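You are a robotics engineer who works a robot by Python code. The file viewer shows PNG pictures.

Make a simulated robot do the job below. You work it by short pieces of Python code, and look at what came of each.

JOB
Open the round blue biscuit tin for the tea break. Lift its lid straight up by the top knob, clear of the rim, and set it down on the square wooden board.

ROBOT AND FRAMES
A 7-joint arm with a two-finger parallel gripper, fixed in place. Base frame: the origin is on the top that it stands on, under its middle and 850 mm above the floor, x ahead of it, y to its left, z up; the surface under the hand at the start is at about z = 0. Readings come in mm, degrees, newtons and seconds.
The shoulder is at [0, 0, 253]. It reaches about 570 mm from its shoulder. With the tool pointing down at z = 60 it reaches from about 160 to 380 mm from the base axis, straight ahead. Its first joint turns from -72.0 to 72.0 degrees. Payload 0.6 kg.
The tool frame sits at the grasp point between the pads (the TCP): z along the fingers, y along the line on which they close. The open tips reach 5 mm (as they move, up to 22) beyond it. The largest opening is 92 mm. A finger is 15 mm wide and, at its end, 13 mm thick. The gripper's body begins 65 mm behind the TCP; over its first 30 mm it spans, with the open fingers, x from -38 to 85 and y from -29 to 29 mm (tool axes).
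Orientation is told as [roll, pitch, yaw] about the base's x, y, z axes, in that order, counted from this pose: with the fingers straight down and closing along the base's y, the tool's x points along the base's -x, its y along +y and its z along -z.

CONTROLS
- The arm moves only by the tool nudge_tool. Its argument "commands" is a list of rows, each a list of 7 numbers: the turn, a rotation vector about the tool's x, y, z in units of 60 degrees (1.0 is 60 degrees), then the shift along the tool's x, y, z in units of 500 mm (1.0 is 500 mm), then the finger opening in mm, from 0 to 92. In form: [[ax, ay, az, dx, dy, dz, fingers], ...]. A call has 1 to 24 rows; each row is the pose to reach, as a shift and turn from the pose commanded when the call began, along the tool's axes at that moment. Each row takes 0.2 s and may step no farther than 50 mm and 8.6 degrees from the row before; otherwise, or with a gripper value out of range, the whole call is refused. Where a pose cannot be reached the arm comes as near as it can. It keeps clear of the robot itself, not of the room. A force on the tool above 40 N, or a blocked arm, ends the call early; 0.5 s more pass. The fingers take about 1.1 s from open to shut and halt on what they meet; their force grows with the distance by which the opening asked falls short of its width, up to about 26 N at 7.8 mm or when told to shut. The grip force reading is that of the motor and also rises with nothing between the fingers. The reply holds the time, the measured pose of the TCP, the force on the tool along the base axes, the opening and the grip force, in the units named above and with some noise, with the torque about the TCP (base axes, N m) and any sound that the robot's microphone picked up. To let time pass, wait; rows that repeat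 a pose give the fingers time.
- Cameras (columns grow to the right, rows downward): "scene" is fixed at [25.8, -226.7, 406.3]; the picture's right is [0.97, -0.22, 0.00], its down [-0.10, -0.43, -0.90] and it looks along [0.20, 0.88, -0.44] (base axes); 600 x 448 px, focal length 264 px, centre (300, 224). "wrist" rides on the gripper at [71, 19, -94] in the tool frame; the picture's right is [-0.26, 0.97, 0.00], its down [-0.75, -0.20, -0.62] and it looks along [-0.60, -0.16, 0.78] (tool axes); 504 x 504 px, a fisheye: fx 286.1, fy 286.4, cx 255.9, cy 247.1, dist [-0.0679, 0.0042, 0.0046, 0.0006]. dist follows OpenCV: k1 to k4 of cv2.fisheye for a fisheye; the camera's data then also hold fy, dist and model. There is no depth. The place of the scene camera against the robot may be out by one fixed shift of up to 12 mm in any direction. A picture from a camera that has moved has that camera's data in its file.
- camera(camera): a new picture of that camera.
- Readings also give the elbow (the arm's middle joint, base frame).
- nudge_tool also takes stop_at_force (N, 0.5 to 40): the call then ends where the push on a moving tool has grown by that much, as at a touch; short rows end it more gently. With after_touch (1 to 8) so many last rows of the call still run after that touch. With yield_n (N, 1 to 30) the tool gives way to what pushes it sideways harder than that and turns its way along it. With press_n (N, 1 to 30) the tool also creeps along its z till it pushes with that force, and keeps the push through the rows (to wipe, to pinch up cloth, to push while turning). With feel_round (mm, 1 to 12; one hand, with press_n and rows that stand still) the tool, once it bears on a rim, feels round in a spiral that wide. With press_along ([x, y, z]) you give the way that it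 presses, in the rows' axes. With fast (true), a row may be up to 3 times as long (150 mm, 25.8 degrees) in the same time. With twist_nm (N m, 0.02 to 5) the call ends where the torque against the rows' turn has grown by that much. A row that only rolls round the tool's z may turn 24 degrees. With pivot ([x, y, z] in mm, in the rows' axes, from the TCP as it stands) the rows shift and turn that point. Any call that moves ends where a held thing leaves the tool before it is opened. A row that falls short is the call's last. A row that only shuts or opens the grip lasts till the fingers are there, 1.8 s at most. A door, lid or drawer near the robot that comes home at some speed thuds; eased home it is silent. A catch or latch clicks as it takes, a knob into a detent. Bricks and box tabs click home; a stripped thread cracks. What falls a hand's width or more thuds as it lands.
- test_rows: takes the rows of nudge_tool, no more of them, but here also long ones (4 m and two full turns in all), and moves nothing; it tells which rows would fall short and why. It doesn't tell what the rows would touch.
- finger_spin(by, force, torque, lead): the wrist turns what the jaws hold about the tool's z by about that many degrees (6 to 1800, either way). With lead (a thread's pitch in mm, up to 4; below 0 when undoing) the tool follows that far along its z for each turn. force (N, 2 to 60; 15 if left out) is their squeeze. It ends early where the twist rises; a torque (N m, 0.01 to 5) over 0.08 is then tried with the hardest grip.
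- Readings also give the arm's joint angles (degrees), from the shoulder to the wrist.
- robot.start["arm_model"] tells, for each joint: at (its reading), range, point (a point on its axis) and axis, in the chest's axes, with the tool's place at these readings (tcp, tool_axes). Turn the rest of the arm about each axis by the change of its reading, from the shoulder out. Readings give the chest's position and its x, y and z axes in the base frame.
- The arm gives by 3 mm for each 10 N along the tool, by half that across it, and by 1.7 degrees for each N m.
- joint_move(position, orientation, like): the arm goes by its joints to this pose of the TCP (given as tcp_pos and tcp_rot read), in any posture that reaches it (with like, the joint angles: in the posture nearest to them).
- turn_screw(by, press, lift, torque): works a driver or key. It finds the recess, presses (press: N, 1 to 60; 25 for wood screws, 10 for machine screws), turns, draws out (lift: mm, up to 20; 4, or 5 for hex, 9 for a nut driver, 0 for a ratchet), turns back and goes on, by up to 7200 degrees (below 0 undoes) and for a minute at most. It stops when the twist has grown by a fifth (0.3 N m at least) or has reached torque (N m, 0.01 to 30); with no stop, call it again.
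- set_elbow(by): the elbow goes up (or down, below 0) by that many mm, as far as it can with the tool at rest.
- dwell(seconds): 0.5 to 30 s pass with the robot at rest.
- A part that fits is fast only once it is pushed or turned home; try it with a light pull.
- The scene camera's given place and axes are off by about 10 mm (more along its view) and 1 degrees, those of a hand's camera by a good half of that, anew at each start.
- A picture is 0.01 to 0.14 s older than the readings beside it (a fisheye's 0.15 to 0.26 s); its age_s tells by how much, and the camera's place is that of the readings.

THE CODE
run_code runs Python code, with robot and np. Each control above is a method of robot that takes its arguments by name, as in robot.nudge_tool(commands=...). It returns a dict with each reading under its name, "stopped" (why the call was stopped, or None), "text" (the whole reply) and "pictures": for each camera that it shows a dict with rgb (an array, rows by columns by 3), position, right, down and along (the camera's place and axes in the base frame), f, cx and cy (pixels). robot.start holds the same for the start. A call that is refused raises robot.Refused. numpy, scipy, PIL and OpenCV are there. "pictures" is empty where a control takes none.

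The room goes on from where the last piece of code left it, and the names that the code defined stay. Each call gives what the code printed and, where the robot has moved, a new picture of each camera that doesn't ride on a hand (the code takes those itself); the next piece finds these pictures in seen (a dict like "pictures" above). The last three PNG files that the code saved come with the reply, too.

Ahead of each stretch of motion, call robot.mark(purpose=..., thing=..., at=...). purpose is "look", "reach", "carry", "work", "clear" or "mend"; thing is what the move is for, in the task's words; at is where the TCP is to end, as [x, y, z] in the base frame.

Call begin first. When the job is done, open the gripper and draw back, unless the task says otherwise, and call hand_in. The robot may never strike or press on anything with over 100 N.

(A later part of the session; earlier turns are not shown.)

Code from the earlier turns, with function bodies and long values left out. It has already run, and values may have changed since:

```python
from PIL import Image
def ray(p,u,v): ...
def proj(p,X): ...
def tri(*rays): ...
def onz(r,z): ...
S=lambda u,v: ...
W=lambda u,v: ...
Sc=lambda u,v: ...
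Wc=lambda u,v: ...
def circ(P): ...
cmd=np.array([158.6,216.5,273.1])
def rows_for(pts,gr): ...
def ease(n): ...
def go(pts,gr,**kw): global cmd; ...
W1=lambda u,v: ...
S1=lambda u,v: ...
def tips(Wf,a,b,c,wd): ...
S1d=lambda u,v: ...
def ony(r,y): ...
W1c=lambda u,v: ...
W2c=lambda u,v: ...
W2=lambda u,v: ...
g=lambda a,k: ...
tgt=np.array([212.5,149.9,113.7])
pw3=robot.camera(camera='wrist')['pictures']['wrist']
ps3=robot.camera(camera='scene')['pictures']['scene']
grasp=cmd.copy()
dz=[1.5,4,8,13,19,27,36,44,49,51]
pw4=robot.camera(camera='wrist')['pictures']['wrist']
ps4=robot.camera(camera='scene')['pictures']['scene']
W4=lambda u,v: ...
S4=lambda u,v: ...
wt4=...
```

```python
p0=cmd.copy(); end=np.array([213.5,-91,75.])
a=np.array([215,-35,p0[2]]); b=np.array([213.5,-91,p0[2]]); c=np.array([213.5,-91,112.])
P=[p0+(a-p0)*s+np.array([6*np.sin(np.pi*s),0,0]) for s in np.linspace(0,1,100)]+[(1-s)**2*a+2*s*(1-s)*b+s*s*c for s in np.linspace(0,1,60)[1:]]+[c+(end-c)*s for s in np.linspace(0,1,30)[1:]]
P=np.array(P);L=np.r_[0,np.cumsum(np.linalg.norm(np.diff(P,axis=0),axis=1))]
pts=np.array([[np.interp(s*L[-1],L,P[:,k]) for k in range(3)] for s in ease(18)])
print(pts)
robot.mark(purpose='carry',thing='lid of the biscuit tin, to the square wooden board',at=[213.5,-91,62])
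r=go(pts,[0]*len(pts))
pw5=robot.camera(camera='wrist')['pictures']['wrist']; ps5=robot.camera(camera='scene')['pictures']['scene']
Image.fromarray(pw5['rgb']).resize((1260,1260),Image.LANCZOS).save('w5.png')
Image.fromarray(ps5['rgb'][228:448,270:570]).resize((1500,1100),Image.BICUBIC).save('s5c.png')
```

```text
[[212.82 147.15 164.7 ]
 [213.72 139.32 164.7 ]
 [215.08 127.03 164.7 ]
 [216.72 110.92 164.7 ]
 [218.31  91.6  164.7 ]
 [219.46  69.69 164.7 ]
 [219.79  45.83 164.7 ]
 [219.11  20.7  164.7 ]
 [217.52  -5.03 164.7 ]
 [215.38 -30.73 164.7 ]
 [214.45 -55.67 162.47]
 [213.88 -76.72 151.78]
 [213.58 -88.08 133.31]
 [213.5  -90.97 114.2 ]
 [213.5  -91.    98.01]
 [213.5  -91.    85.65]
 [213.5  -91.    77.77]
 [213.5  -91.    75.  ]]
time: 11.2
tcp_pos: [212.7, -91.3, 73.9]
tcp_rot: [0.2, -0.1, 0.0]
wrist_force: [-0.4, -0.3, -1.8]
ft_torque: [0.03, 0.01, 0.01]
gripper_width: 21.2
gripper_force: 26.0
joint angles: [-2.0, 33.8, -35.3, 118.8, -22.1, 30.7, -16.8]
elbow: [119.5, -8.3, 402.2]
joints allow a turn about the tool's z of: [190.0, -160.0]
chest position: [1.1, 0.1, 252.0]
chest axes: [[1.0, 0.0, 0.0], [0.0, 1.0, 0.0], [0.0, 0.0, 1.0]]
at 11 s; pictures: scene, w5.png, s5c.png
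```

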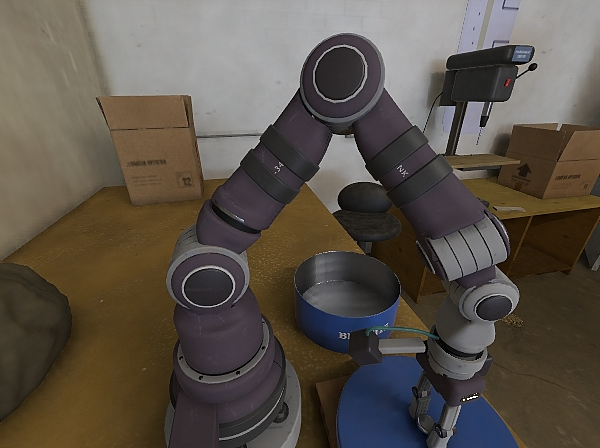

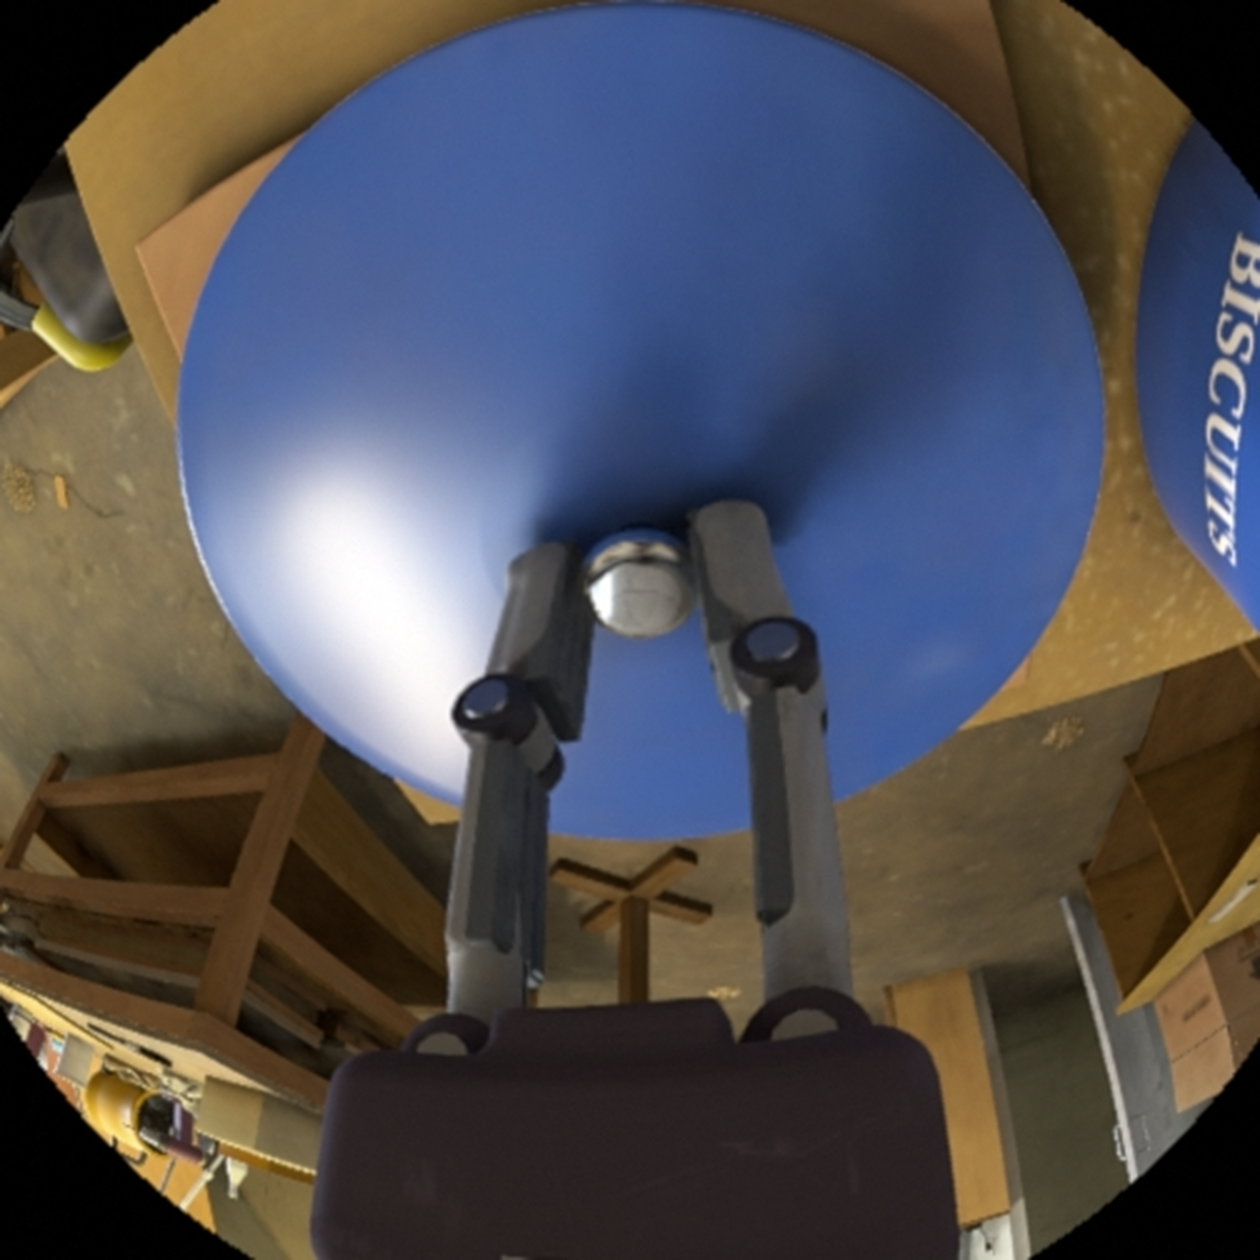

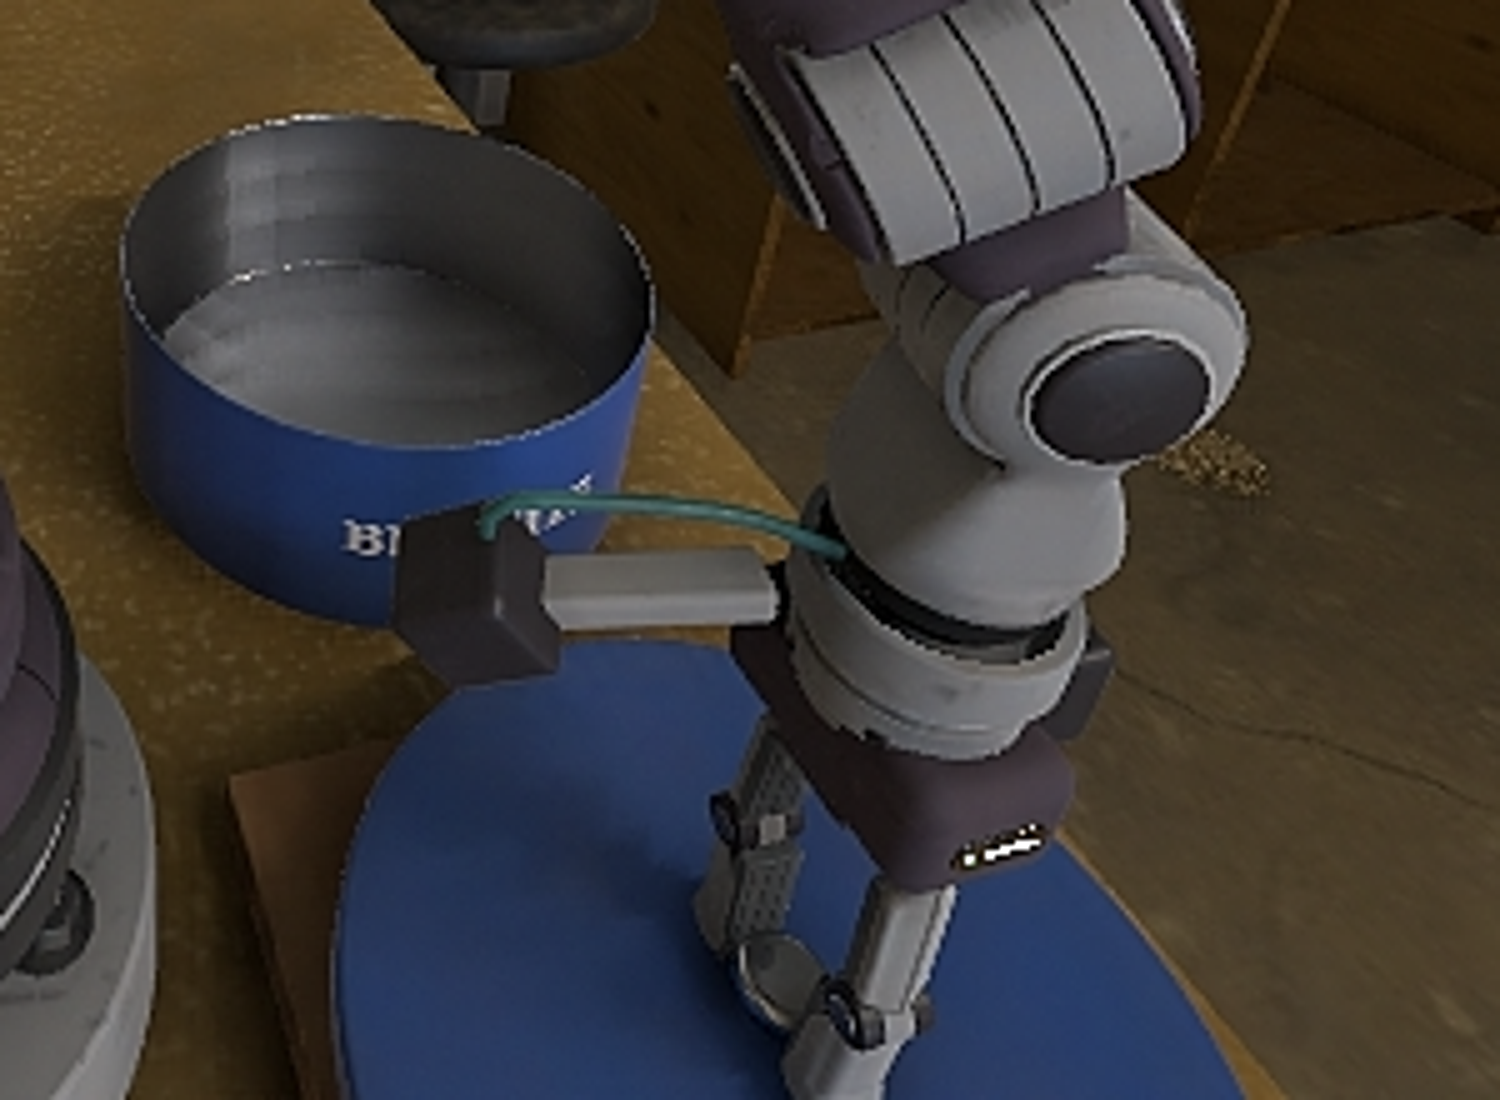

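```python
W5=lambda u,v: ray(pw5,(u+.5)/2.5-.5,(v+.5)/2.5-.5)
print(tri(W(70,466),W5(136,247)),tri(W(391,622),W1(395,664),W5(1027,680)))
for z in (18,21,24):
    A=onz(W5(136,247),z);B=onz(W5(1027,680),z);print(z,A,B,(A+B)/2,onz(W5(1005,70),z))
print(pw5['position'],circ([onz(W5(*q),pw5['position'][2]-114.5) for q in wt4]))
```

```text
(array([ 112.78, -184.27,   27.53]), [np.float64(1.4285521762315638), np.float64(1.4285521762315885)]) (array([308.66,   9.17,  26.28]), [np.float64(1.3006311879843286), np.float64(0.7361873346796813), np.float64(1.9142412899707248)])
18 [ 109.65 -193.25   18.  ] [315.52  13.74  18.  ] [212.58 -89.76  18.  ] [130.29  12.42  18.  ]
21 [ 110.27 -190.83   21.  ] [312.01  12.    21.  ] [211.14 -89.41  21.  ] [130.49  10.71  21.  ]
24 [ 110.89 -188.41   24.  ] [308.5   10.27  24.  ] [209.69 -89.07  24.  ] [130.7   9.   24. ]
[140.6 -72.7 167.4] (array([211.84, -90.25]), np.float64(100.2), np.float64(0.42))
at 11 s; pictures: none, as the robot has not moved
```

```python
robot.mark(purpose='carry',thing='lid of the biscuit tin, onto the square wooden board',at=[212,-90,62])
pts=[[212.7,-90.5,71.5],[212,-90,68]]+[[212,-90,z] for z in (66,64.5,63,61.5,60,58.5,57,55.5,54)]
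r=go(pts,[0]*len(pts),stop_at_force=3)
pw6=robot.camera(camera='wrist')['pictures']['wrist']; ps6=robot.camera(camera='scene')['pictures']['scene']
Image.fromarray(pw6['rgb']).resize((1260,1260),Image.LANCZOS).save('w6.png')
Image.fromarray(ps6['rgb'][228:448,270:570]).resize((1500,1100),Image.BICUBIC).save('s6c.png')
```

```text
time: 13.2
tcp_pos: [210.4, -89.5, 62.8]
tcp_rot: [0.2, -0.1, 0.0]
wrist_force: [-1.5, 1.0, 2.5]
ft_torque: [0.04, 0.01, -0.01]
gripper_width: 21.2
gripper_force: 26.1
joint angles: [-1.5, 36.2, -34.4, 119.6, -22.3, 27.5, -16.8]
elbow: [129.6, -10.0, 395.8]
joints allow a turn about the tool's z of: [190.0, -160.0]
chest position: [1.1, 0.1, 252.0]
chest axes: [[1.0, 0.0, 0.0], [0.0, 1.0, 0.0], [0.0, 0.0, 1.0]]
stopped in row 7: the force on the tool changed by as much as was asked; the commanded pose now lies on the row's line, as far along as the tool got
at 13 s; pictures: scene, w6.png, s6c.png
```

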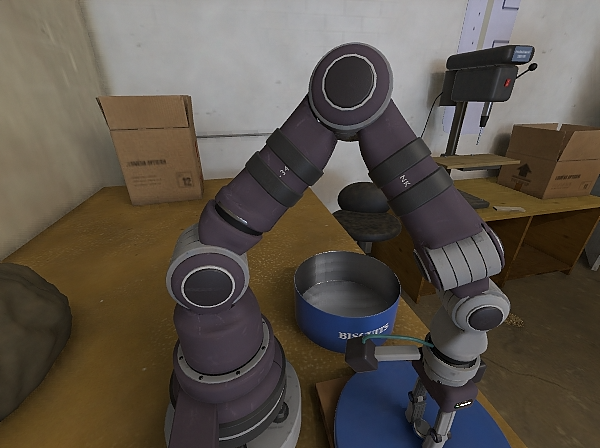

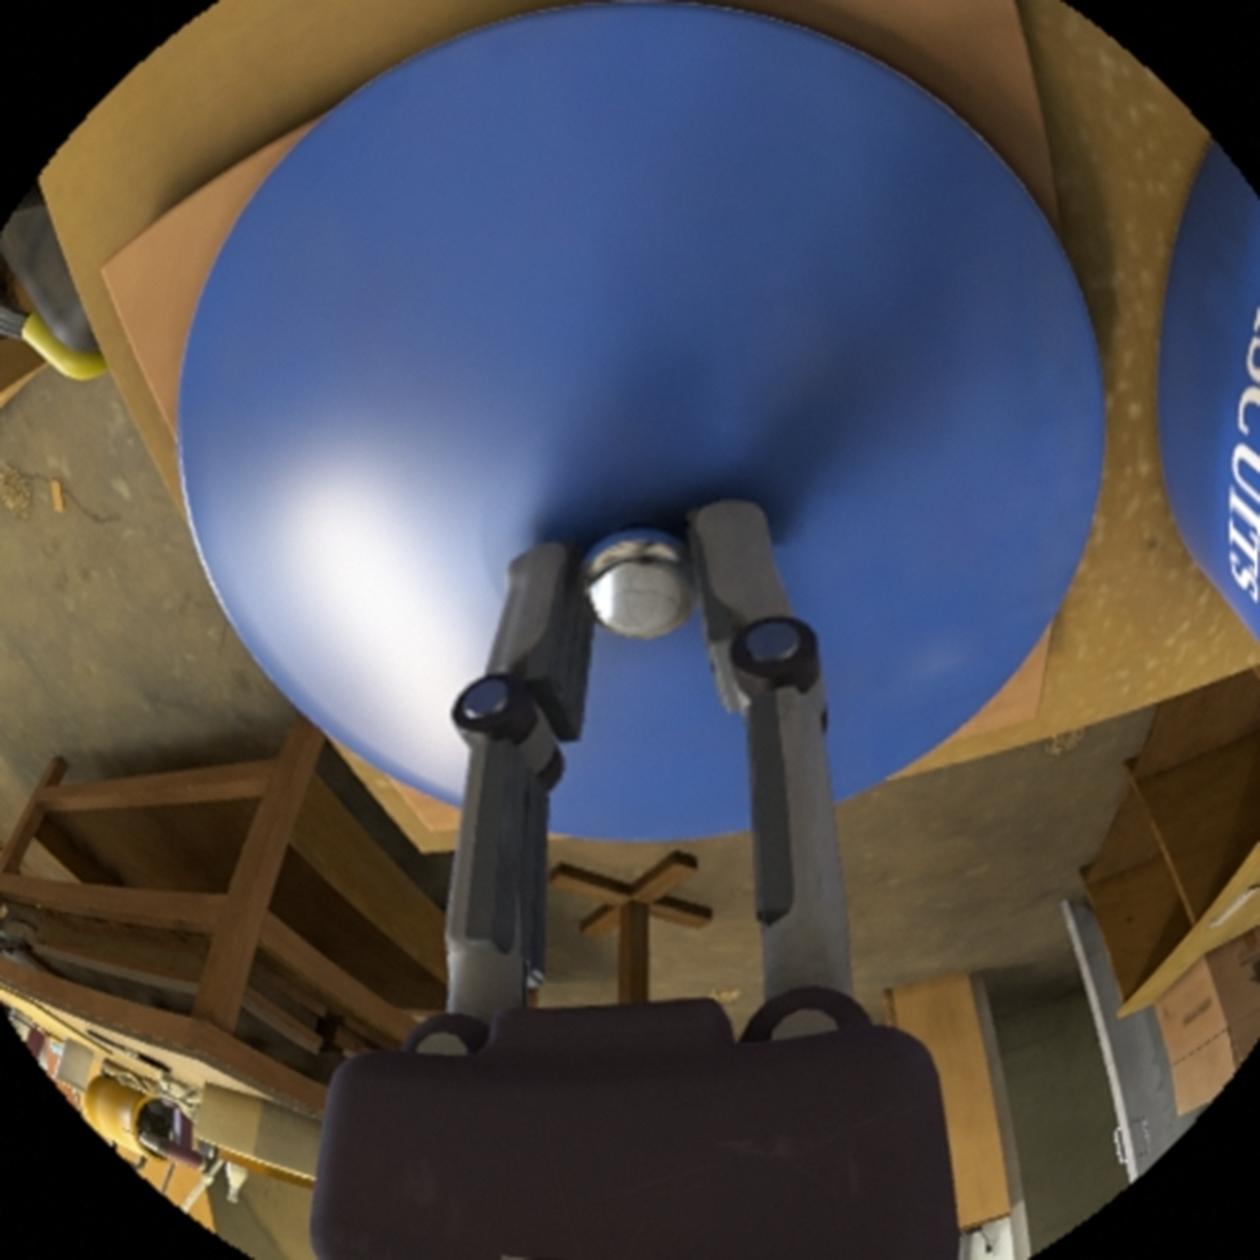

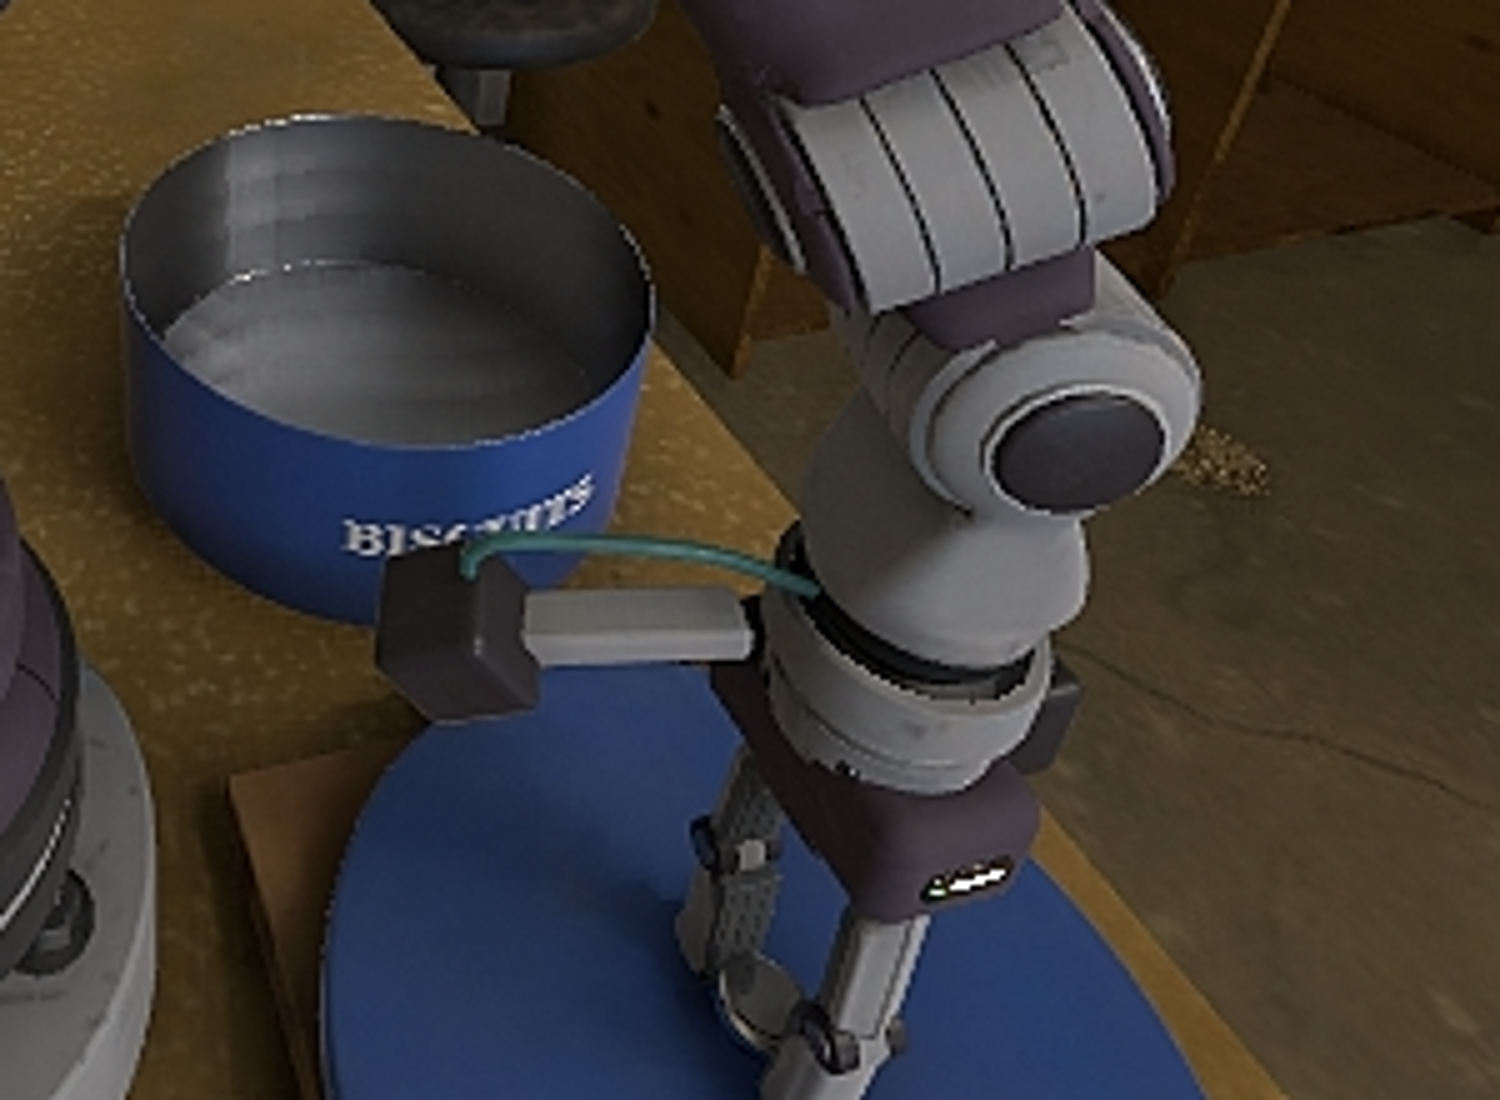

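```python
p0=cmd.copy()
robot.mark(purpose='clear',thing='lid of the biscuit tin',at=(p0+[0,0,125]).tolist())
pts=[p0]+[p0+[0,0,125*s] for s in ease(7)]
r=go(pts,[45,55,68,80,92,92,92,92])
pw7=robot.camera(camera='wrist')['pictures']['wrist']; ps7=robot.camera(camera='scene')['pictures']['scene']
Image.fromarray(pw7['rgb']).resize((1260,1260),Image.LANCZOS).save('w7.png')
Image.fromarray(ps7['rgb'][228:448,270:570]).resize((1500,1100),Image.BICUBIC).save('s7c.png')
```

```text
time: 16.3
tcp_pos: [209.8, -90.1, 187.3]
tcp_rot: [0.2, -0.2, 0.0]
wrist_force: [-0.1, 0.7, 0.3]
ft_torque: [-0.03, 0.03, 0.0]
gripper_width: 91.8
gripper_force: 0.1
joint angles: [-9.1, 10.3, -39.2, 108.8, -14.6, 62.4, -16.8]
elbow: [51.4, -6.0, 437.4]
joints allow a turn about the tool's z of: [190.0, -170.0]
chest position: [1.1, 0.1, 252.0]
chest axes: [[1.0, 0.0, 0.0], [0.0, 1.0, 0.0], [0.0, 0.0, 1.0]]
at 16 s; pictures: scene, w7.png, s7c.png
```

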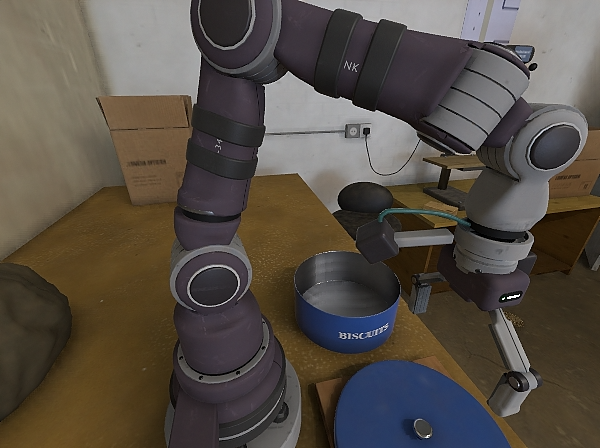

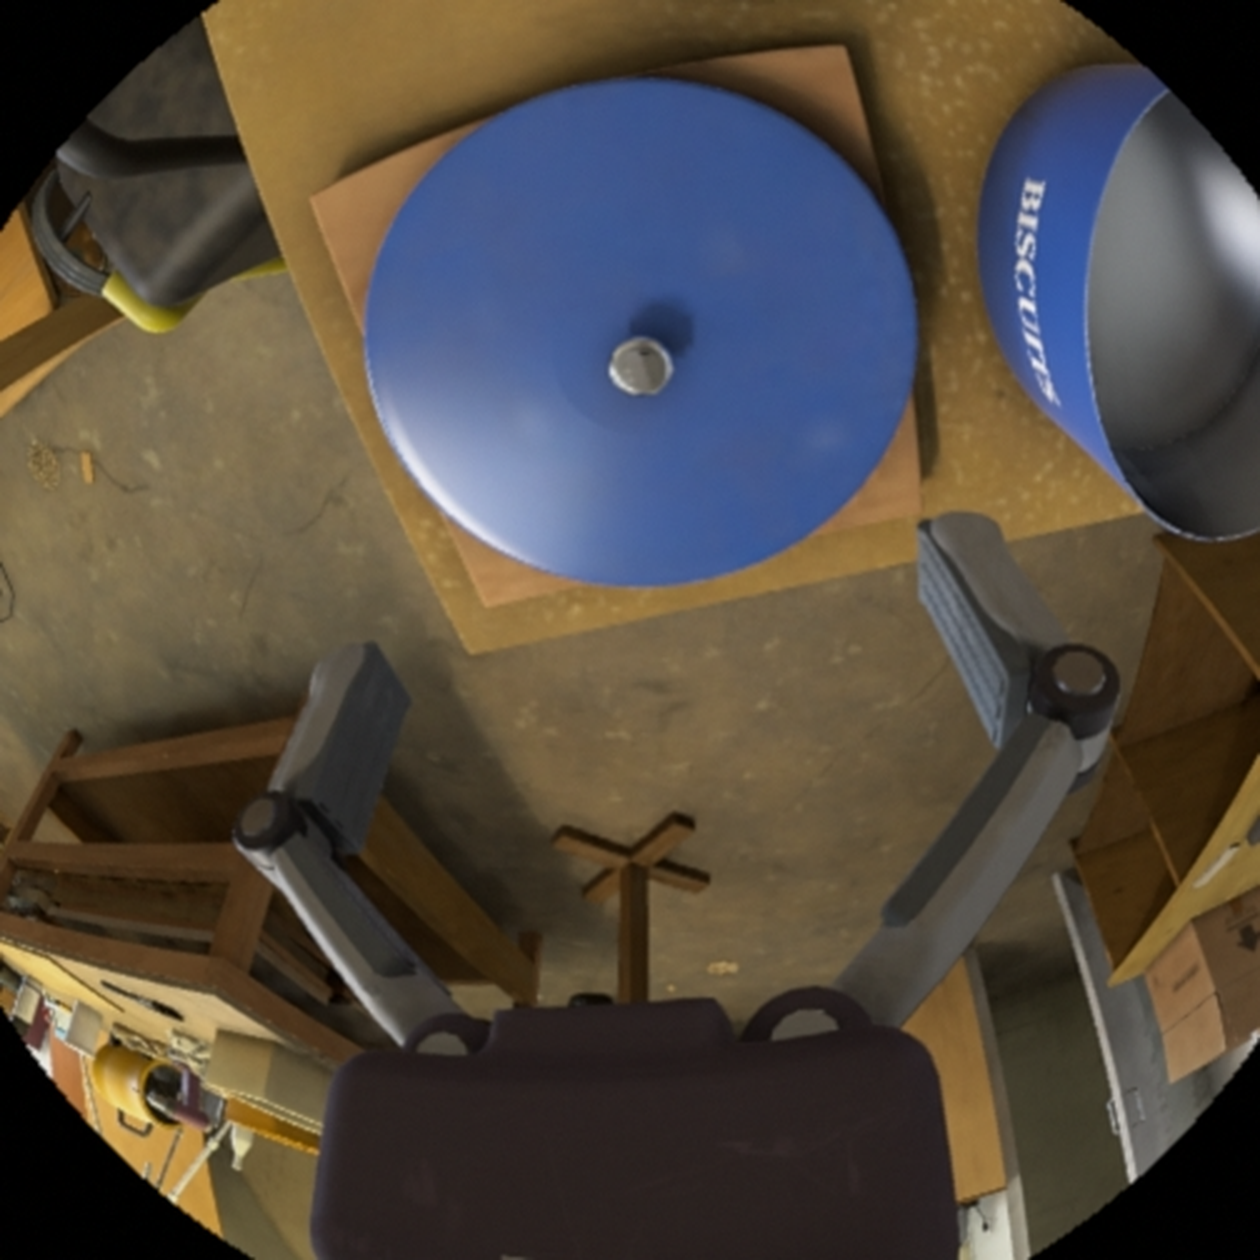

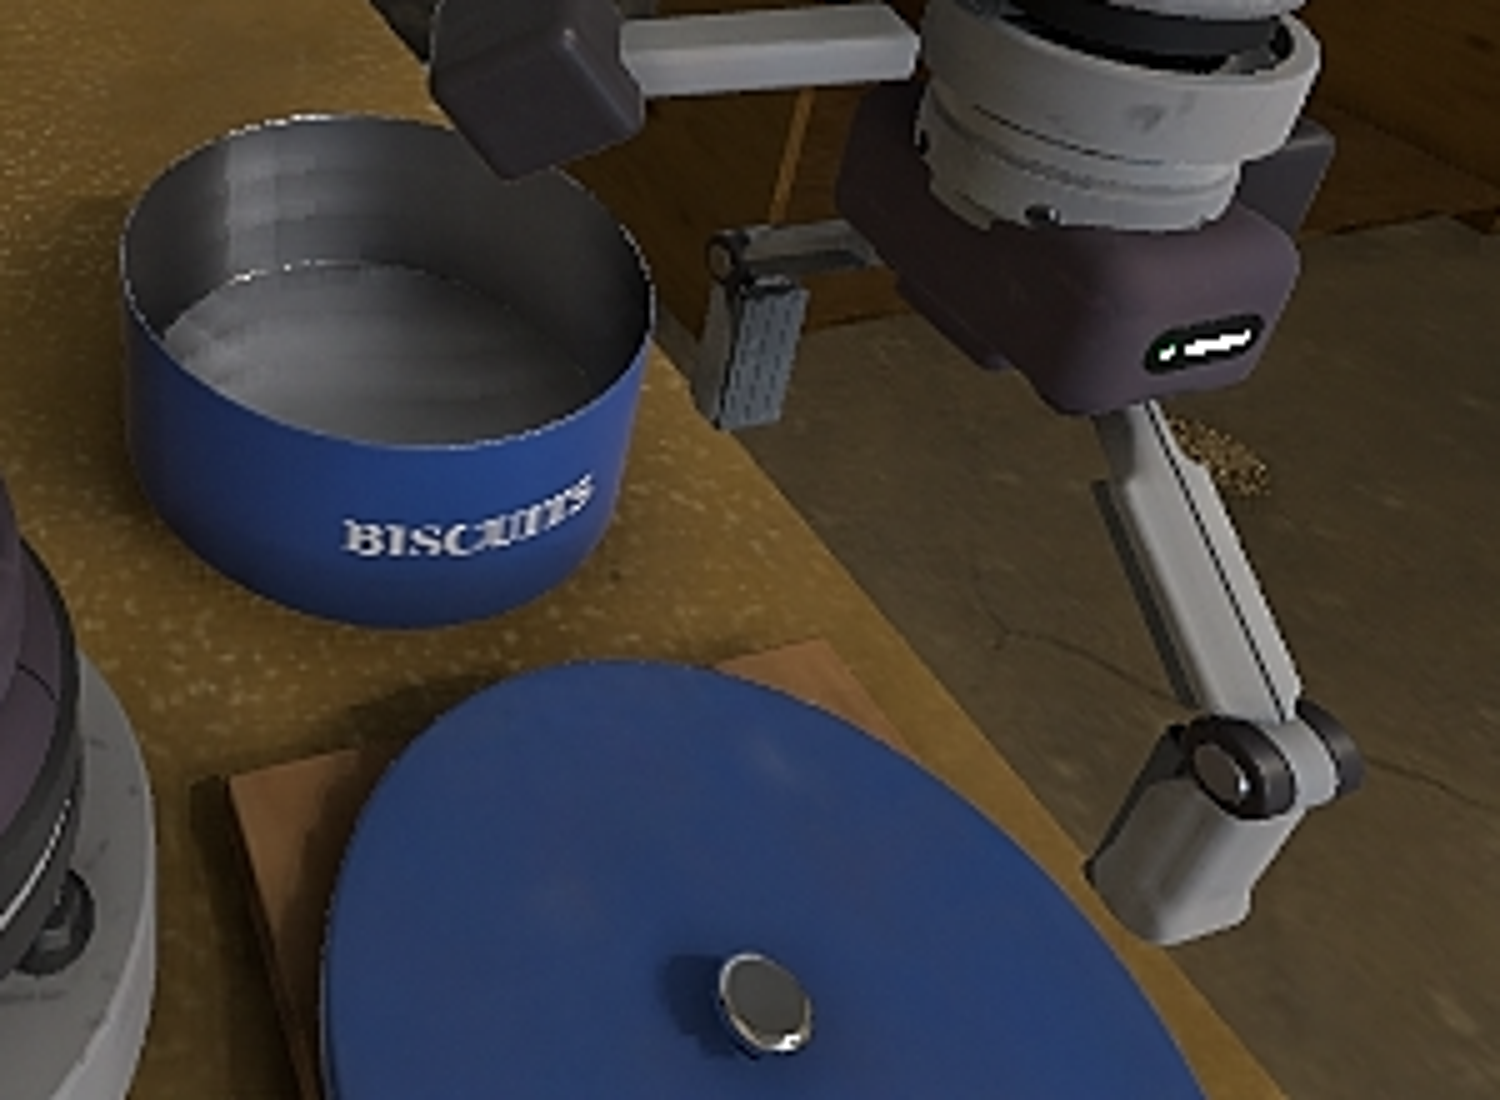

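Request:
hand_in()

```text
Handed in.
```

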